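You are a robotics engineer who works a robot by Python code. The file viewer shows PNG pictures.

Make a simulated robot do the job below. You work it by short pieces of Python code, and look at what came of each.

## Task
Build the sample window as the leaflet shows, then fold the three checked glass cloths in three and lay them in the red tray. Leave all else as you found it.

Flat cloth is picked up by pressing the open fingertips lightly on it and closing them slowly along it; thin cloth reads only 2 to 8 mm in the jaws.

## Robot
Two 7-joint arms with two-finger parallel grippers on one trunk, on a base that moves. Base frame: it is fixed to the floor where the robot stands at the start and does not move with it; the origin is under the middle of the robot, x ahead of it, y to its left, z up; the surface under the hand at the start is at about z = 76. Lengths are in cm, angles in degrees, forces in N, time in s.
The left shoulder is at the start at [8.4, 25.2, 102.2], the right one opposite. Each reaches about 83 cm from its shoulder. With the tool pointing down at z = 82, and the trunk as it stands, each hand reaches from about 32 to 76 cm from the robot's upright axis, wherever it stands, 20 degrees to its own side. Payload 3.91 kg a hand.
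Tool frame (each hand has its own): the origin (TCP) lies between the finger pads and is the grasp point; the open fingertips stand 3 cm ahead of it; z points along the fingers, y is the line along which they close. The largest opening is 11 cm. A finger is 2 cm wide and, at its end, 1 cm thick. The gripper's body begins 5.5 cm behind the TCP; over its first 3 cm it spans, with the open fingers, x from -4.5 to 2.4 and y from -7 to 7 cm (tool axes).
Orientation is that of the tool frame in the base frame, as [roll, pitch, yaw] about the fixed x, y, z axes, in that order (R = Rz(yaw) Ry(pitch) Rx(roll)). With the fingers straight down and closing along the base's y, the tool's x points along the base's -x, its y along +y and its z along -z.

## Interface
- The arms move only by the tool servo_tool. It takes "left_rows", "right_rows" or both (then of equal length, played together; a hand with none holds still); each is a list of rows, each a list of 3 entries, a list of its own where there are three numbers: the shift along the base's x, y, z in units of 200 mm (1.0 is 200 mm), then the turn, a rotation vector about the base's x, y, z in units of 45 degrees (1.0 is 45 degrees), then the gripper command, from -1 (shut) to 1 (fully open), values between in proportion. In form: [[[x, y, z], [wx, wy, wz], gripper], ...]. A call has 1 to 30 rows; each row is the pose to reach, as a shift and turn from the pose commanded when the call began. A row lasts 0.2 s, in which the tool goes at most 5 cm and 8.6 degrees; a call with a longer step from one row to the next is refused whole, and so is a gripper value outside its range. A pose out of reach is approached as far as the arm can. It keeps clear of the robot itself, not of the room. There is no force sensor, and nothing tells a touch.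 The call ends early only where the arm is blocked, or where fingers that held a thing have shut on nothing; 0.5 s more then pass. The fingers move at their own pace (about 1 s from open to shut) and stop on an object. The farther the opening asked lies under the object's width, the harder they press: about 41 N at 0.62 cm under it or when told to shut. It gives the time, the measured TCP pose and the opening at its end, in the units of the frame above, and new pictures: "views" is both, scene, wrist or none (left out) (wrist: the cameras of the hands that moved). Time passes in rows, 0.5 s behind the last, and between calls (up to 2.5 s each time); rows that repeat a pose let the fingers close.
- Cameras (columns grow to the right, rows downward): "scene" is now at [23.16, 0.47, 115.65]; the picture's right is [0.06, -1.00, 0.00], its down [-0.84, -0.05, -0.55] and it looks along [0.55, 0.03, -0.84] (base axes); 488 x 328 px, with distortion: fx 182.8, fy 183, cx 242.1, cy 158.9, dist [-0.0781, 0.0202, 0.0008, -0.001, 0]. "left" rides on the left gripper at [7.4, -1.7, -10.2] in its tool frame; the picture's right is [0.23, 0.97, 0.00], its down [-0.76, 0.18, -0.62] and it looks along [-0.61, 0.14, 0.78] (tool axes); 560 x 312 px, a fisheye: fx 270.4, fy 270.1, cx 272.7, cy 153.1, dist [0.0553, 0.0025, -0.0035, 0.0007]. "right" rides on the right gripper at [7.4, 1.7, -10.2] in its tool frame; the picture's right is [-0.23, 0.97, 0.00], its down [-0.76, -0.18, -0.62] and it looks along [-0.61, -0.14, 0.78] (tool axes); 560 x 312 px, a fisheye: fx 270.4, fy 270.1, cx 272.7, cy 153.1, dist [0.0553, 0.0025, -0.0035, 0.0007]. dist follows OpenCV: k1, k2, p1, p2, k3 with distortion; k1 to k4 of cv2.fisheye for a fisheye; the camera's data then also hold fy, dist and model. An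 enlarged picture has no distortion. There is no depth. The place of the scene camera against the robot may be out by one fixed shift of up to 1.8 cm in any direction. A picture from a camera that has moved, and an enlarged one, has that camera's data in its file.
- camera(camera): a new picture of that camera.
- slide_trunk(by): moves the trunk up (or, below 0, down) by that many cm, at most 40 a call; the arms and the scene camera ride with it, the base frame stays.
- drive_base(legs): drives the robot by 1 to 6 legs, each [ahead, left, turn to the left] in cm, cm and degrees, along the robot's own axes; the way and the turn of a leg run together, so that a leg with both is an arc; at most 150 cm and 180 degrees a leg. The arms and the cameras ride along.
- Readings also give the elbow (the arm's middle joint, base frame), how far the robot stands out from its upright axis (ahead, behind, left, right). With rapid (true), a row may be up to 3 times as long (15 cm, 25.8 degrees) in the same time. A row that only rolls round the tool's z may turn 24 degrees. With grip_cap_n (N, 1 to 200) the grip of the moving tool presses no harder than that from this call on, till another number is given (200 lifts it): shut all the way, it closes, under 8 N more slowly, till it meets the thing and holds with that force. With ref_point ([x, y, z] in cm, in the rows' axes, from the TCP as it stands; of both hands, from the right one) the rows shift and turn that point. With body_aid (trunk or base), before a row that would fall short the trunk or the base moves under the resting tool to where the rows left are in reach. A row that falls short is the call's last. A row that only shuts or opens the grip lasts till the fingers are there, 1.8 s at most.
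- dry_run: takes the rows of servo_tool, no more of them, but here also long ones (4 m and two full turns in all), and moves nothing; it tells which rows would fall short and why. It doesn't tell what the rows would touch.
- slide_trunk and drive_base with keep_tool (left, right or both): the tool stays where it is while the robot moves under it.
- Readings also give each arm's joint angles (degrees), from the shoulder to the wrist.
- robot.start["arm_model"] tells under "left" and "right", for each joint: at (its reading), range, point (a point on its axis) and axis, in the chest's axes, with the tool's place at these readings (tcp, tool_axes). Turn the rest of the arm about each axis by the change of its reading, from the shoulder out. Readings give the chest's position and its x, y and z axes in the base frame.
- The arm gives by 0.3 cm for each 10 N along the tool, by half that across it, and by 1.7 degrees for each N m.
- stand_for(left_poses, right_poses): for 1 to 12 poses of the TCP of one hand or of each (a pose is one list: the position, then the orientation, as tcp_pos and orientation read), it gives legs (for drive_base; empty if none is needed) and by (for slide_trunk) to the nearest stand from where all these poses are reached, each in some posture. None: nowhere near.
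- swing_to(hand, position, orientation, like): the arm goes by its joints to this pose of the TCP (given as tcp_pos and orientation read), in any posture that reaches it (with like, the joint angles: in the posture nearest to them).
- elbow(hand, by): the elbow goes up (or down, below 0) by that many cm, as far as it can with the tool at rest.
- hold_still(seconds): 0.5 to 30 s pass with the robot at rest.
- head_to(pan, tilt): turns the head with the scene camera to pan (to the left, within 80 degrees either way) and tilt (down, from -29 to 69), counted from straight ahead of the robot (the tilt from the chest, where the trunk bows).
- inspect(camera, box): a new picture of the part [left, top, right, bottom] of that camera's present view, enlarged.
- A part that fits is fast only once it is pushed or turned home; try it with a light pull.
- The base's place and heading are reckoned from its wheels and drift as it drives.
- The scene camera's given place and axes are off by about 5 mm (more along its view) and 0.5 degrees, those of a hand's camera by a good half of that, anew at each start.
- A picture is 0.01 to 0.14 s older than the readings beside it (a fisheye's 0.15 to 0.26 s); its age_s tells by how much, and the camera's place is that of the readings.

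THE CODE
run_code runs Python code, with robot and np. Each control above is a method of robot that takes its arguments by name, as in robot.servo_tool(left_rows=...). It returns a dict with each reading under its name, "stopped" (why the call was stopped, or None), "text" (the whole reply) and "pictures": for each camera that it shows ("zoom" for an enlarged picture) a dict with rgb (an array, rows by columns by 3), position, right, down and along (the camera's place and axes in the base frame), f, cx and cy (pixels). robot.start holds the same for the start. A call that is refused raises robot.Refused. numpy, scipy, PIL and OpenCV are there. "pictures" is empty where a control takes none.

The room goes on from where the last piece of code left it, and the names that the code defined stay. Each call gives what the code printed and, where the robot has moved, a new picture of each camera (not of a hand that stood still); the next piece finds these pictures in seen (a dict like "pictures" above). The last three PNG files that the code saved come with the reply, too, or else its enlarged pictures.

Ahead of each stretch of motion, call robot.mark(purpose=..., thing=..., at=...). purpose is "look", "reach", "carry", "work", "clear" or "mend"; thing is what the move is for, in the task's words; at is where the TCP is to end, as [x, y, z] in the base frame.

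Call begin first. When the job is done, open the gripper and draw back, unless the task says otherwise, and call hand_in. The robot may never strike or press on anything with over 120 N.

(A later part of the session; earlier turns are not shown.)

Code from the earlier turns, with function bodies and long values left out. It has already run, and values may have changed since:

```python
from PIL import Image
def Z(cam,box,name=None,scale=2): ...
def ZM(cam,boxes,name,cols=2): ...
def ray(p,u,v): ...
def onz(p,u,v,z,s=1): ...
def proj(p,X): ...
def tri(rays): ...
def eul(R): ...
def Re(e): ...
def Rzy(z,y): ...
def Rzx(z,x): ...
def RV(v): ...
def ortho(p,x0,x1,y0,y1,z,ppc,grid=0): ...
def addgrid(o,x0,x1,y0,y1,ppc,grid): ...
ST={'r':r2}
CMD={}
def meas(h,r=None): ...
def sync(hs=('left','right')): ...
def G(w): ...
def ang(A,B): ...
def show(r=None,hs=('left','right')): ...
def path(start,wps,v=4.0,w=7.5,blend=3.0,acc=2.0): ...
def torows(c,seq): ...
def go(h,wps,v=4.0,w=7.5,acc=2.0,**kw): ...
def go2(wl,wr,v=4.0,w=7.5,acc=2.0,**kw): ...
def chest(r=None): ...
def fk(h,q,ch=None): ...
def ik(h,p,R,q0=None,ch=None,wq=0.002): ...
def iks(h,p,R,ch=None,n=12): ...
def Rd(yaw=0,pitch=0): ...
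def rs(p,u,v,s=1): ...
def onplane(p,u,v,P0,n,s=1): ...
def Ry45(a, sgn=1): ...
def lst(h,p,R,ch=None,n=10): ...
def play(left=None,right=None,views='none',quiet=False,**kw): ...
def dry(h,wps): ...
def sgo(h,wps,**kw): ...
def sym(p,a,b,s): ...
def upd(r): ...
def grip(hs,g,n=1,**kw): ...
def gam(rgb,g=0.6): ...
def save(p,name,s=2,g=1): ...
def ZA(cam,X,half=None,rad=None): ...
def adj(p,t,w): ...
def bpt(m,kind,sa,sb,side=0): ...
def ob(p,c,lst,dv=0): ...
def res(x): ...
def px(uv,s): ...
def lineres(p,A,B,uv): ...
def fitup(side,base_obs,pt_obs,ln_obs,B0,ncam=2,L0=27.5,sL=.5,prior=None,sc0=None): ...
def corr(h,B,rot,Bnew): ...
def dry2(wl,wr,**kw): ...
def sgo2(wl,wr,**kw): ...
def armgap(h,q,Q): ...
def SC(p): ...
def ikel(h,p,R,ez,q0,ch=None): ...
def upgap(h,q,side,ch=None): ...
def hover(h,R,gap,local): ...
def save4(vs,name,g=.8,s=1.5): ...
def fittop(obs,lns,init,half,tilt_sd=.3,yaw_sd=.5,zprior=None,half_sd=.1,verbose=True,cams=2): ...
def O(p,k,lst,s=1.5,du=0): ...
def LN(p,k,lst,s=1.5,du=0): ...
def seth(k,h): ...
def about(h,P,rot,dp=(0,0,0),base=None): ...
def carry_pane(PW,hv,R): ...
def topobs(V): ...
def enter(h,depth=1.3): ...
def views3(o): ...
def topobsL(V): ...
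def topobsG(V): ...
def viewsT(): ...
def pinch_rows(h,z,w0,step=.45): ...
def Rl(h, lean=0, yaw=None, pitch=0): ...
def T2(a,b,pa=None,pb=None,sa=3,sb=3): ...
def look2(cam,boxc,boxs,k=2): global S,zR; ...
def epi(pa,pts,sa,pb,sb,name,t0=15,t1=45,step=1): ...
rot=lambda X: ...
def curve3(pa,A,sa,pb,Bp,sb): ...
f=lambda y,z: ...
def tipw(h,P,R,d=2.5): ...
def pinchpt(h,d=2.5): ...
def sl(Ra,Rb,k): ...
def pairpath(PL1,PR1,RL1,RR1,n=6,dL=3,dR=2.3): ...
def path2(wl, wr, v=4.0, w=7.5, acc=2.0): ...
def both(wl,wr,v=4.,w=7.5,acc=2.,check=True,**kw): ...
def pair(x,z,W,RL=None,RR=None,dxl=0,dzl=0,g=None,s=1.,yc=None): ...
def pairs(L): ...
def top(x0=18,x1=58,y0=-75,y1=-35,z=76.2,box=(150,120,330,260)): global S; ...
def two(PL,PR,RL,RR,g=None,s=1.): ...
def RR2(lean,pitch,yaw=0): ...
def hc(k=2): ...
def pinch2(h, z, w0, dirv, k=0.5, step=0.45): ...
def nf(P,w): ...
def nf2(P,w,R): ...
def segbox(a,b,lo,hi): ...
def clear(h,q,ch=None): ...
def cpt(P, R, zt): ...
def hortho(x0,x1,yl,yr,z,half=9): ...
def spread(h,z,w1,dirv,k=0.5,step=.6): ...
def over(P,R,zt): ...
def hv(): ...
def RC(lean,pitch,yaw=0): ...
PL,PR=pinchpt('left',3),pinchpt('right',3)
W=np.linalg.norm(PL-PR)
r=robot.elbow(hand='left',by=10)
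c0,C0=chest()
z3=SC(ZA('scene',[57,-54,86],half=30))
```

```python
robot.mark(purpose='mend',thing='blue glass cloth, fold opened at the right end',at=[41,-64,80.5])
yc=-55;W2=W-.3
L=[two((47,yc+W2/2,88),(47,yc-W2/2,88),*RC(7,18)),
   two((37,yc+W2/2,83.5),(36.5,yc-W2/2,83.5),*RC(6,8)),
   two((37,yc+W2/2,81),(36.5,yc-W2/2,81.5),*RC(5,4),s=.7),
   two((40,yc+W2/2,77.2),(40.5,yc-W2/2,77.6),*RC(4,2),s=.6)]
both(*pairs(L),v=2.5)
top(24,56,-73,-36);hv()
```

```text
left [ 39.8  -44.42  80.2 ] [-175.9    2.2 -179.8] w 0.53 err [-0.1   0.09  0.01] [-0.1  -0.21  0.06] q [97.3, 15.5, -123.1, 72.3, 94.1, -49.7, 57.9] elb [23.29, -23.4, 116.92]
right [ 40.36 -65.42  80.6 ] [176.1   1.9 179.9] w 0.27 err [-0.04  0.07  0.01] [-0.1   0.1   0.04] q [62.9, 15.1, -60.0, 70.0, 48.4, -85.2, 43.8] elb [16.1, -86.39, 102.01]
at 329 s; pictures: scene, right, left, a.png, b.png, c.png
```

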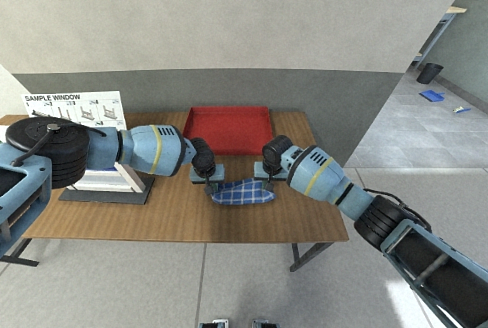

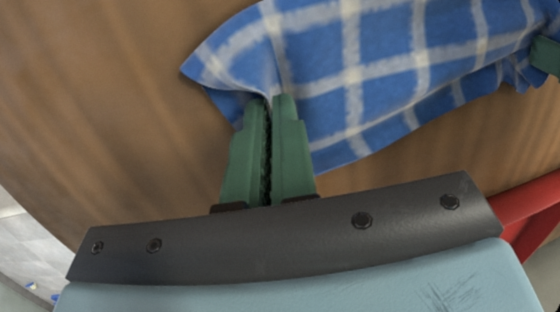

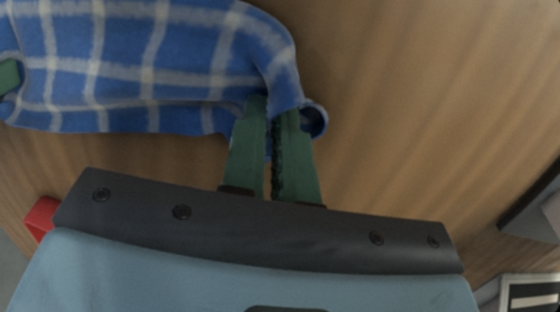

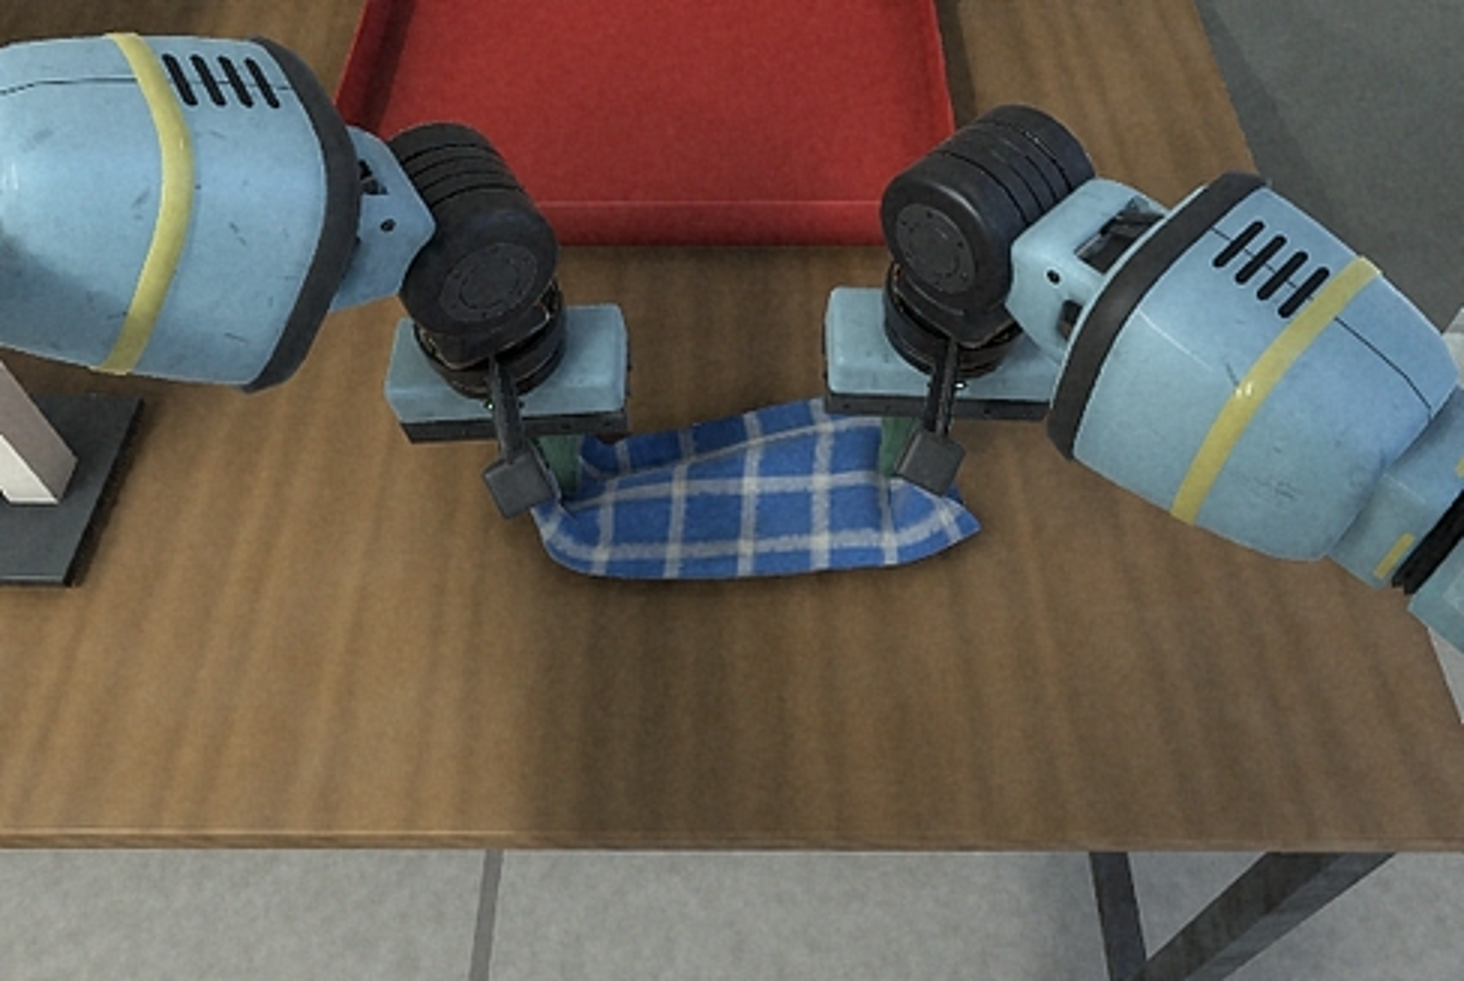

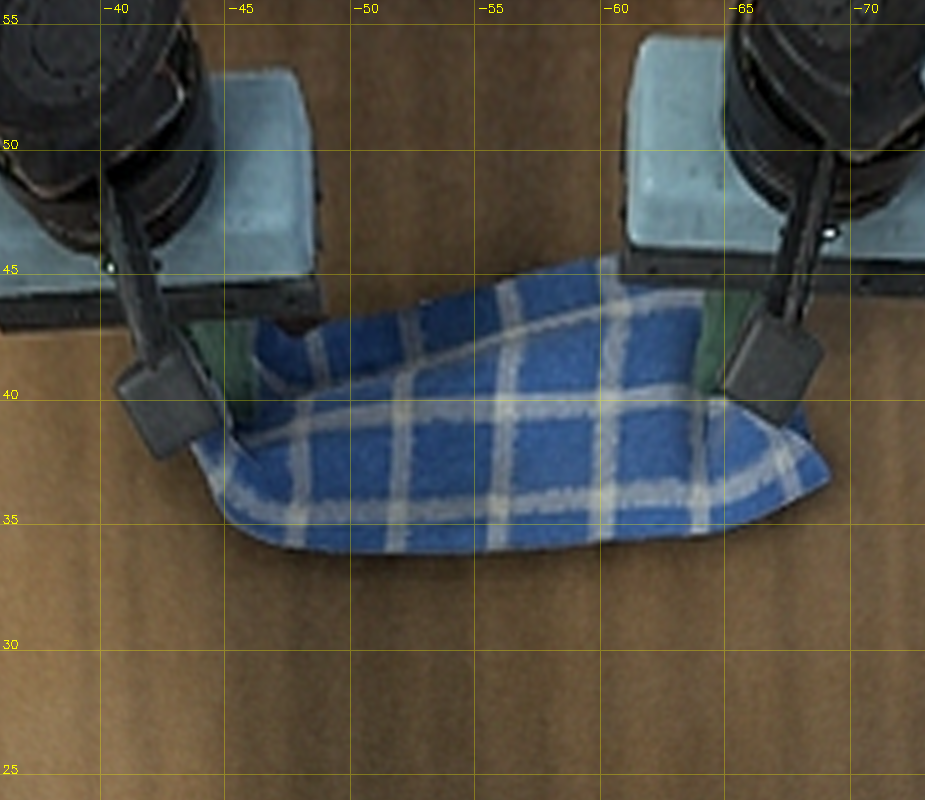

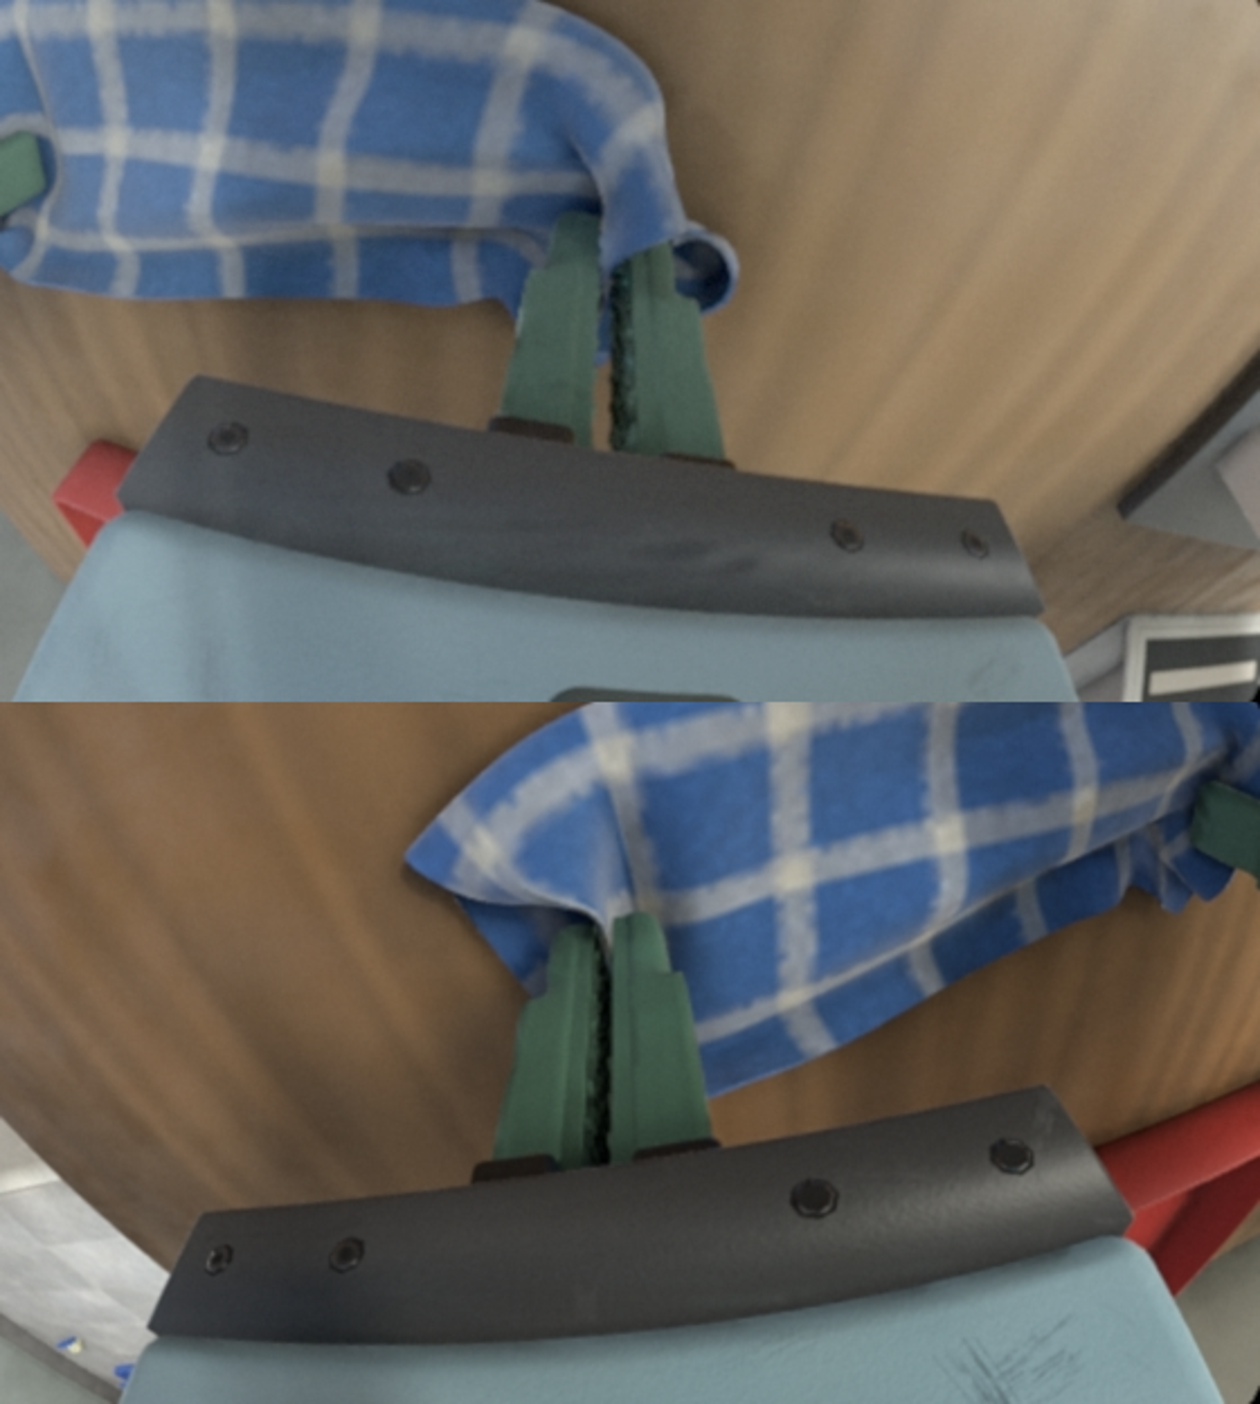

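```python
robot.mark(purpose='mend',thing='blue glass cloth, hem corner',at=[42,-41,86])
p0,R0=CMD['left'][:2]
play(left=[(p0+[0,.5,0],R0,G(1.5)),(p0+[0,1.2,0],R0,G(3)),(p0+[0,1.9,0],R0,G(4.4))]+path([p0+[0,1.9,0],R0,G(4.4)],[(p0+[0,2.2,2.5],None,None,.7),((43,-41,86.5),Rd(-45,0),G(3.6))],v=2.5))
z3=SC(ZA('scene',[41,-46,77],half=16));save(z3,'a.png',3,.8)
zl=robot.inspect(camera='left',box=[130,0,330,200])['pictures']['zoom'];save(zl,'b.png',2,.7)
```

```text
left [ 43.01 -40.9   86.43] [180.    0.  134.9] w 3.76 err [ 0.01  0.1  -0.07] [ 0.  -0.  -0.1] q [102.5, 18.2, -119.4, 69.9, 98.8, -61.0, 5.2] elb [23.42, -21.99, 119.89]
at 332 s; pictures: scene, left, a.png, b.png
```

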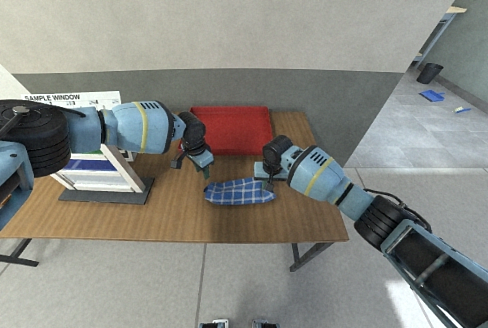

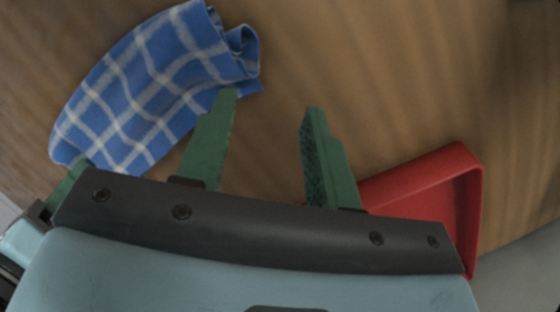

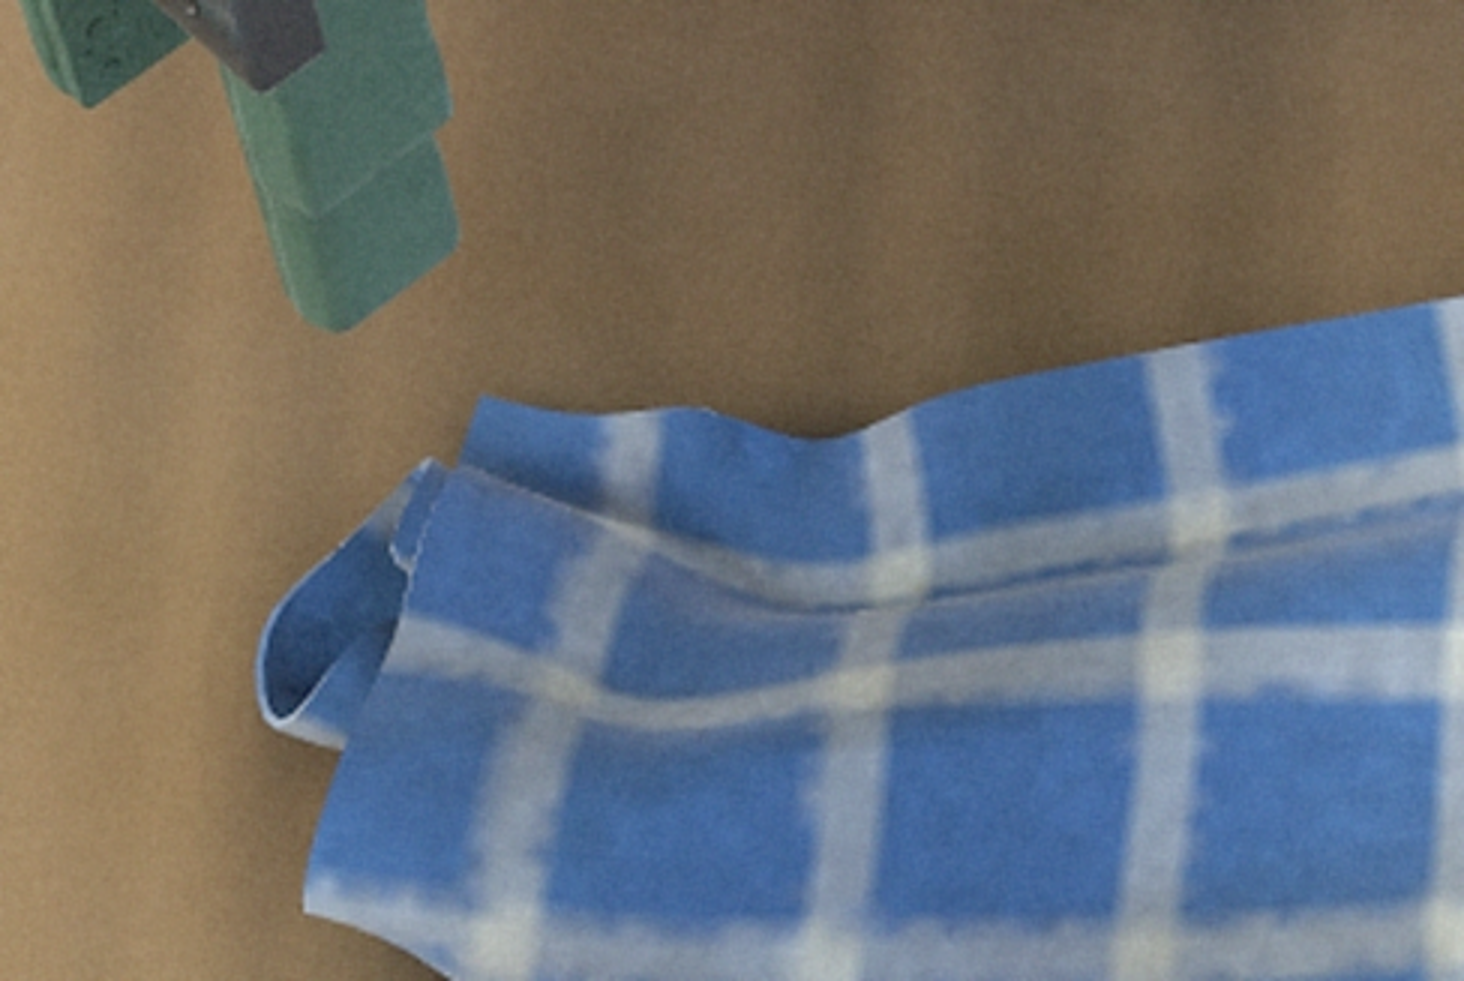

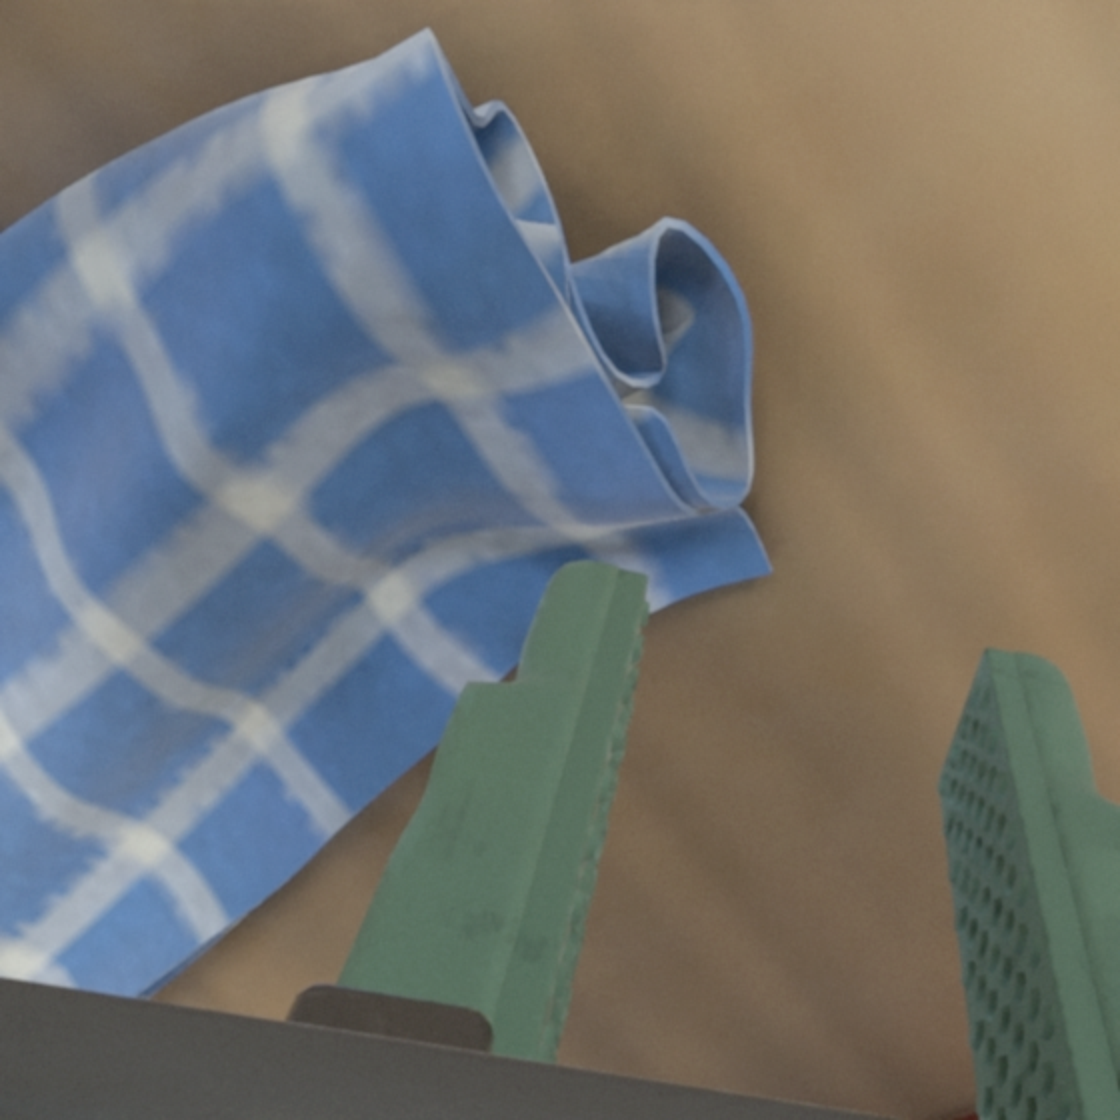

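```python
for n,a,b in [('corner',(770,572),(485,397)),('k0 edge',(742,508),(462,467)),('k0s1',(585,535),(630,530)),('k0s2',(390,597),(895,572)),('hem s2',(490,680),(885,420)),('k0s3',(255,725),(1198,515)),('hem s3',(340,828),(1172,347)),('k1s1',(450,378),(575,690)),('k1s2',(260,500),(860,688)),('k1e',(580,345),(392,645)),('nearcorner',(428,30),(305,910)),('roll',(668,220),(278,725))]:
    print(n,T2(a,b,zl,z3,2,3))
```

```text
corner (array([ 44.83, -42.99,  74.66]), [0.12, 0.12])
k0 edge (array([ 43.61, -42.78,  74.68]), [0.05, 0.05])
k0s1 (array([ 42.36, -45.25,  75.15]), [0.09, 0.09])
k0s2 (array([ 41.39, -48.86,  75.51]), [0.02, 0.02])
hem s2 (array([ 43.73, -48.55,  75.44]), [0.05, 0.05])
k0s3 (array([ 42.01, -52.85,  75.75]), [0.06, 0.06])
hem s3 (array([ 44.22, -52.51,  76.6 ]), [0.03, 0.03])
k1s1 (array([ 38.98, -44.95,  76.56]), [0.03, 0.03])
k1s2 (array([ 38.76, -48.65,  76.94]), [0.03, 0.03])
k1e (array([ 39.47, -42.7 ,  77.08]), [0.11, 0.11])
nearcorner (array([ 35.51, -42.  ,  77.22]), [0.05, 0.05])
roll (array([ 39.06, -40.98,  75.61]), [0.0, 0.0])
at 332 s; pictures: none, as the robot has not moved
```

```python
for a in [(770,572),(742,508),(585,535),(655,610),(490,680),(390,597),(340,828)]: print(a,onz(zl,*a,76.1,2))
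Image.fromarray(gam(ortho(zl,34,50,-54,-38,76.1,60,1),.7)).save('b.png')
```

```text
(770, 572) [ 44.4  -42.65  76.1 ]
(742, 508) [ 43.19 -42.42  76.1 ]
(585, 535) [ 42.18 -44.94  76.1 ]
(655, 610) [ 43.93 -44.77  76.1 ]
(490, 680) [ 43.46 -48.16  76.1 ]
(390, 597) [ 41.28 -48.54  76.1 ]
(340, 828) [ 44.45 -52.92  76.1 ]
at 332 s; pictures: b.png
```

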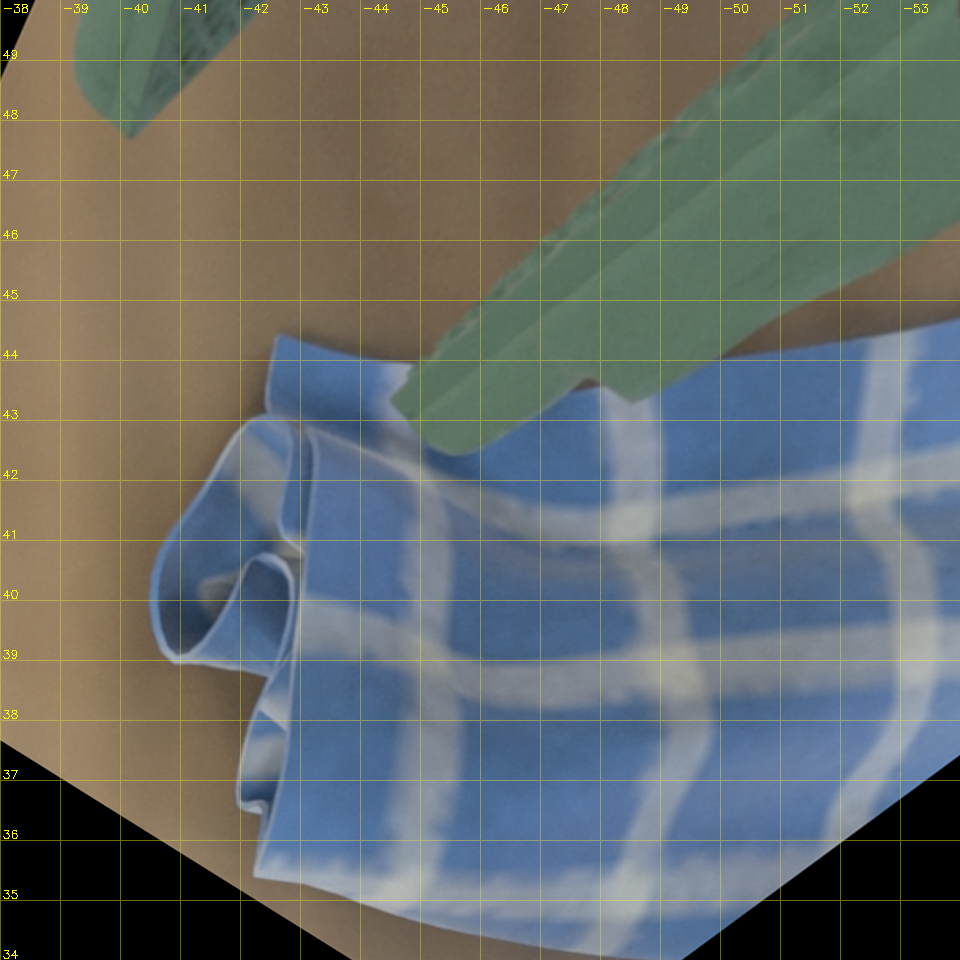

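```python
Rh=Rl('left',0,pitch=-5)
t=over((42.95,-46.3),Rh,78.7)
robot.mark(purpose='mend',thing='blue glass cloth, hem corner',at=list(np.round(t,1)))
sgo('left',[(t+[0.3,0.5,3.5],Rh,G(3.0)),(t,Rh,G(3.0),.5)],v=2.5)
hc();
```

```text
left [ 43.24 -46.15  79.05] [-175.3    0.1   90.1] w 3.12 err [0.01 0.15 0.35] [-0.1 -0.3  0.1] q [88.7, 4.1, -113.9, 44.0, 100.2, -64.7, -49.6] elb [22.71, -30.19, 112.39]
at 334 s; pictures: scene, left, c.png
```

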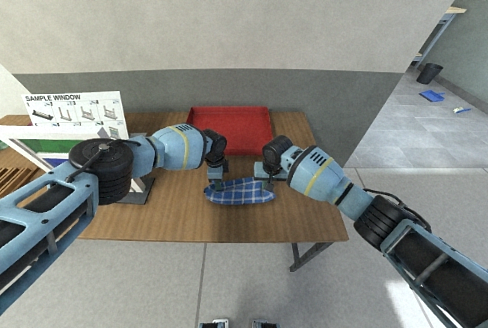

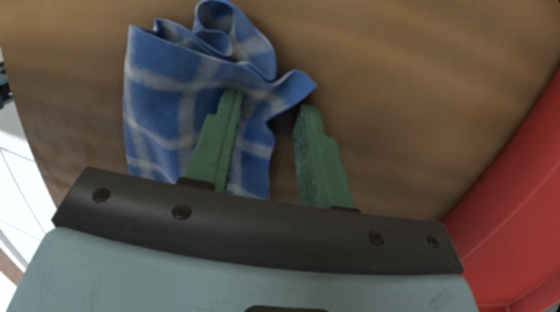

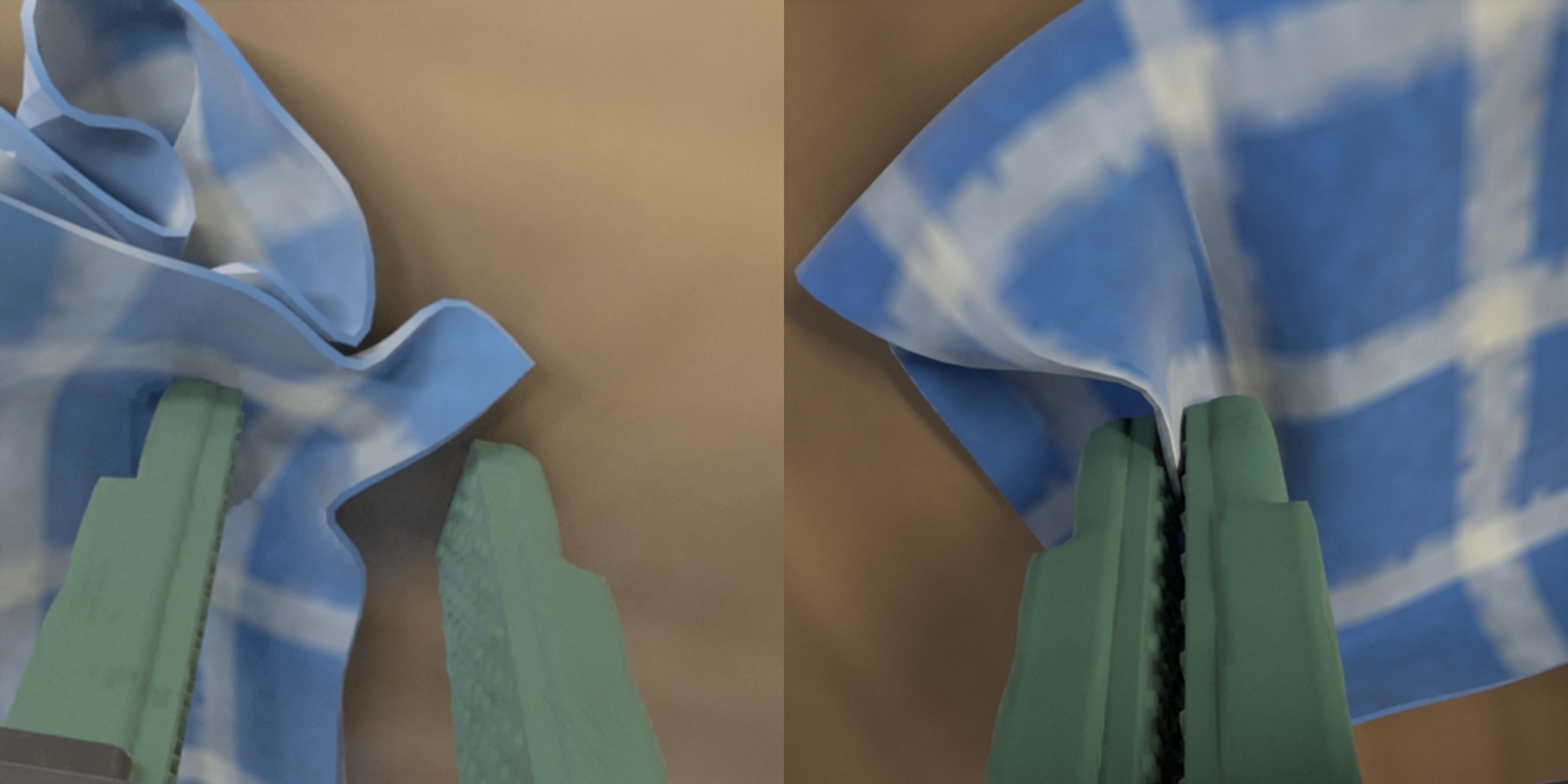

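```python
play(left=pinch2('left',79.2,3.0,[-1,0,0],.42))
hc();
```

```text
left [ 42.15 -46.23  79.2 ] [-175.     0.    90.2] w 0.19 err [0.01 0.07 0.  ] [-0.   0.   0.2] q [89.7, 6.1, -114.3, 49.7, 99.0, -64.2, -45.9] elb [22.92, -29.0, 113.0]
at 336 s; pictures: scene, left, c.png
```

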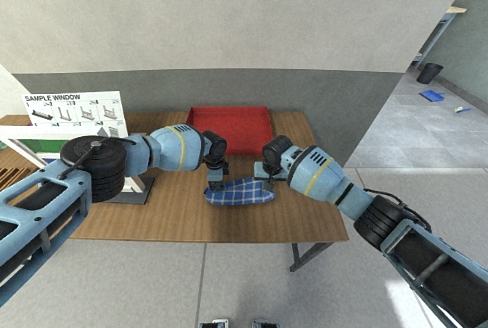

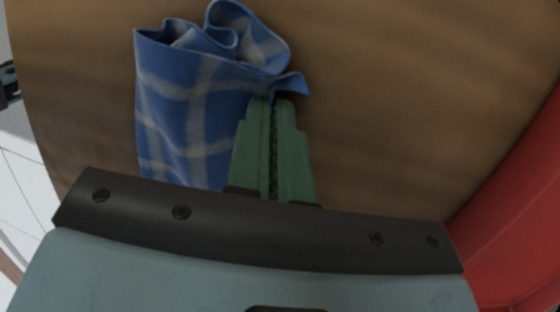

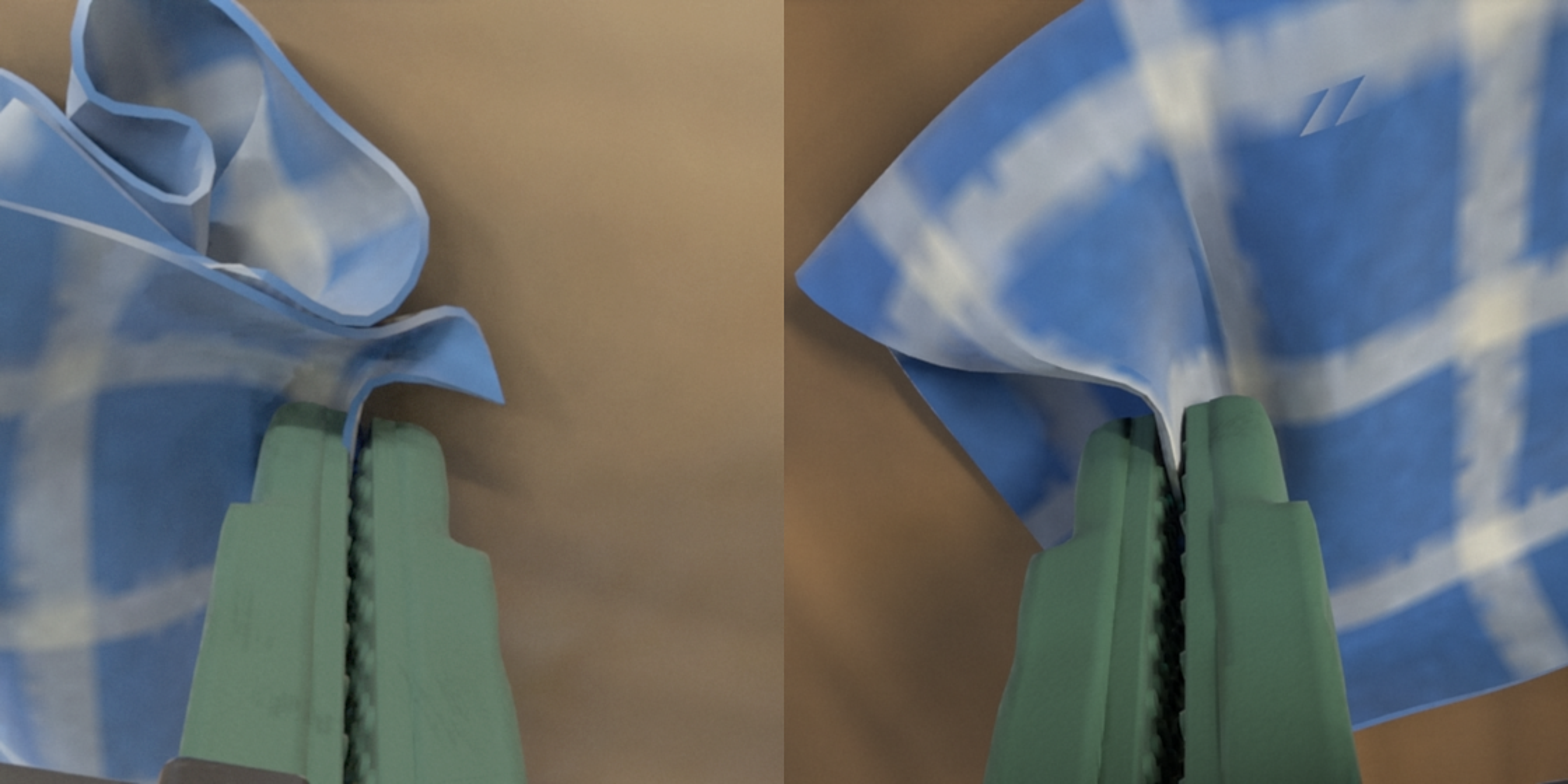

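```python
robot.mark(purpose='mend',thing='blue glass cloth, spread again by its hem',at=[26,-65,112])
Ra=Rl('left',12,pitch=5);Rb=RC(12,15)[1]
L=[two((41,-46.2,84),(40,-65.1,82.5),Rl('left',5,pitch=0),RC(6,5)[1],s=.8),
   two((33,-46.2,101),(33,-64.9,97.5),Ra,Rb),
   two((27,-46.2,113.5),(27,-64.9,110),Ra,Rb)]
both(*pairs(L),v=3)
top(box=(150,100,340,260))
```

```text
left [ 26.76 -45.47 116.37] [175.1  12.3  89. ] w 0.19 err [ 0.02  0.11 -0.05] [-0.34  0.21  0.02] q [133.7, 37.4, -101.2, 118.1, 111.2, -72.5, -12.2] elb [16.01, -12.0, 136.1]
right [ 26.28 -65.45 112.86] [167.8  14.6 177. ] w 0.27 err [0.06 0.05 0.03] [-0.2   0.08  0.14] q [94.1, 35.8, -62.4, 127.9, 81.1, -100.2, 88.1] elb [18.91, -97.58, 118.98]
at 340 s; pictures: scene, right, left, a.png, b.png
```

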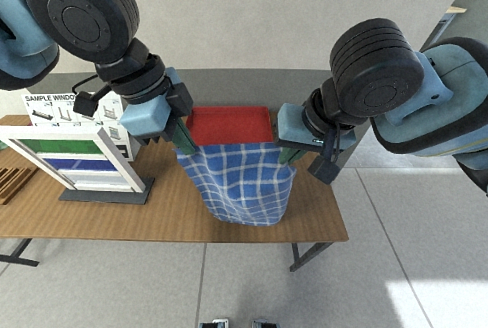

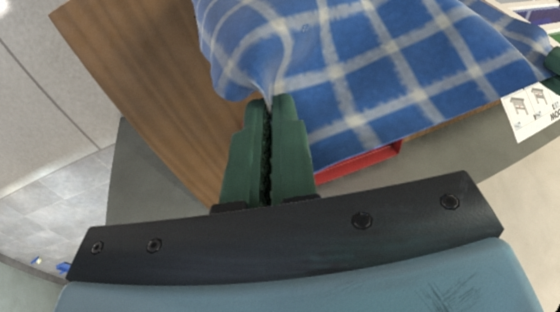

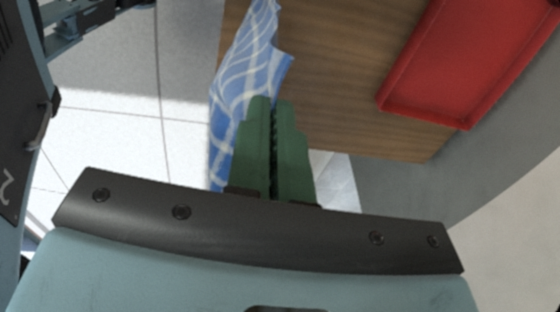

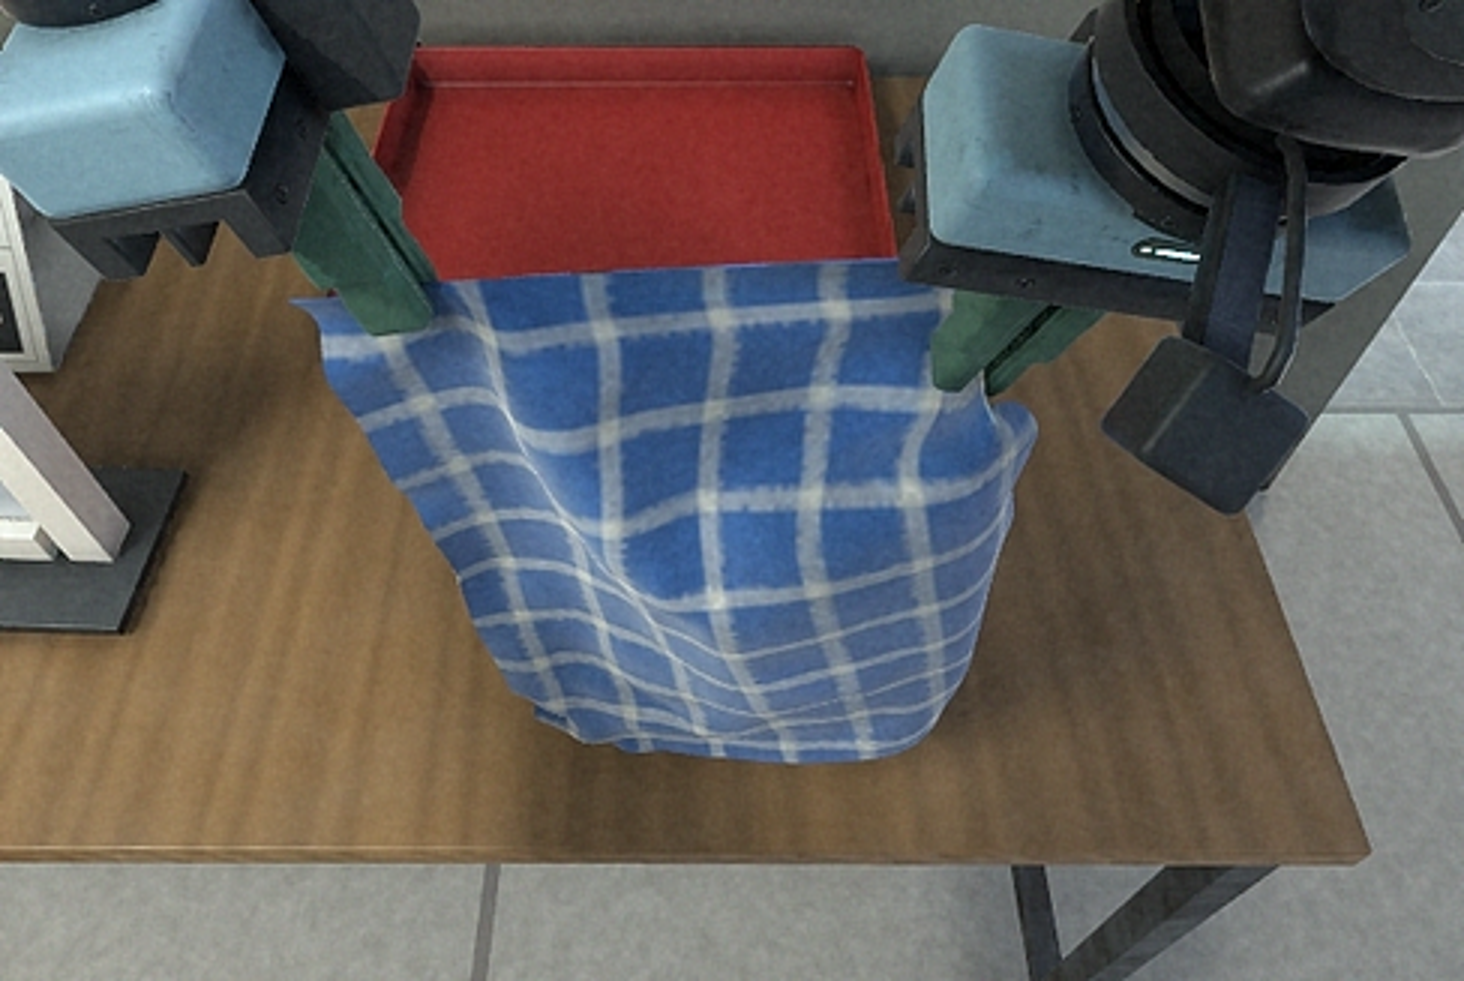

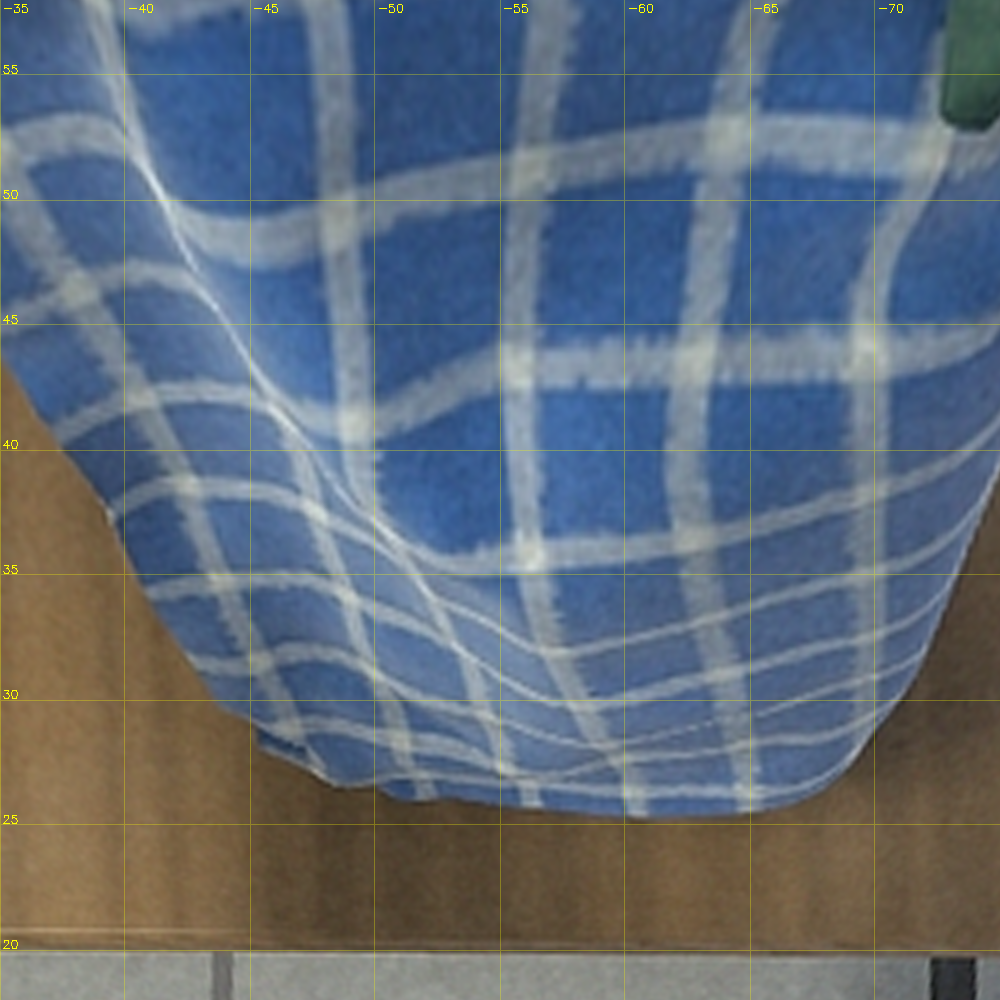

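```python
robot.mark(purpose='work',thing='blue glass cloth, laid flat on the table',at=[49.5,-65,80.5])
def st(x,z,dx,dz,pl,pr,s=1.): return two((x+dx,-46.0,z+dz),(x,-64.8,z),Rl('left',10,pitch=pl),RC(8,pr)[1],s=s)
L=[st(19.5,107,0,3.5,5,15),st(19,97,0,3.5,5,12),st(29,93,2.2,2.7,5,10),st(41,86,3,1.8,8,10),st(47.5,80,3.4,.8,14,10),st(50,77.6,3.5,0,18,10,s=.7)]
both(*pairs(L),v=2.8)
top(16,58)
```

```text
left [ 52.5  -45.42  80.36] [161.9   9.6  86.7] w 0.19 err [-0.09  0.06 -0.05] [-0.09  0.16 -0.21] q [87.7, 6.6, -110.5, 39.5, 93.9, -42.4, -55.5] elb [22.6, -28.78, 112.02]
right [ 49.53 -65.21  80.51] [171.8   9.8 178.5] w 0.27 err [ 0.05  0.   -0.02] [ 0.08  0.1  -0.08] q [77.6, 8.8, -78.8, 43.6, 67.4, -62.4, 35.4] elb [20.61, -82.39, 108.11]
at 346 s; pictures: scene, right, left, a.png, b.png
```

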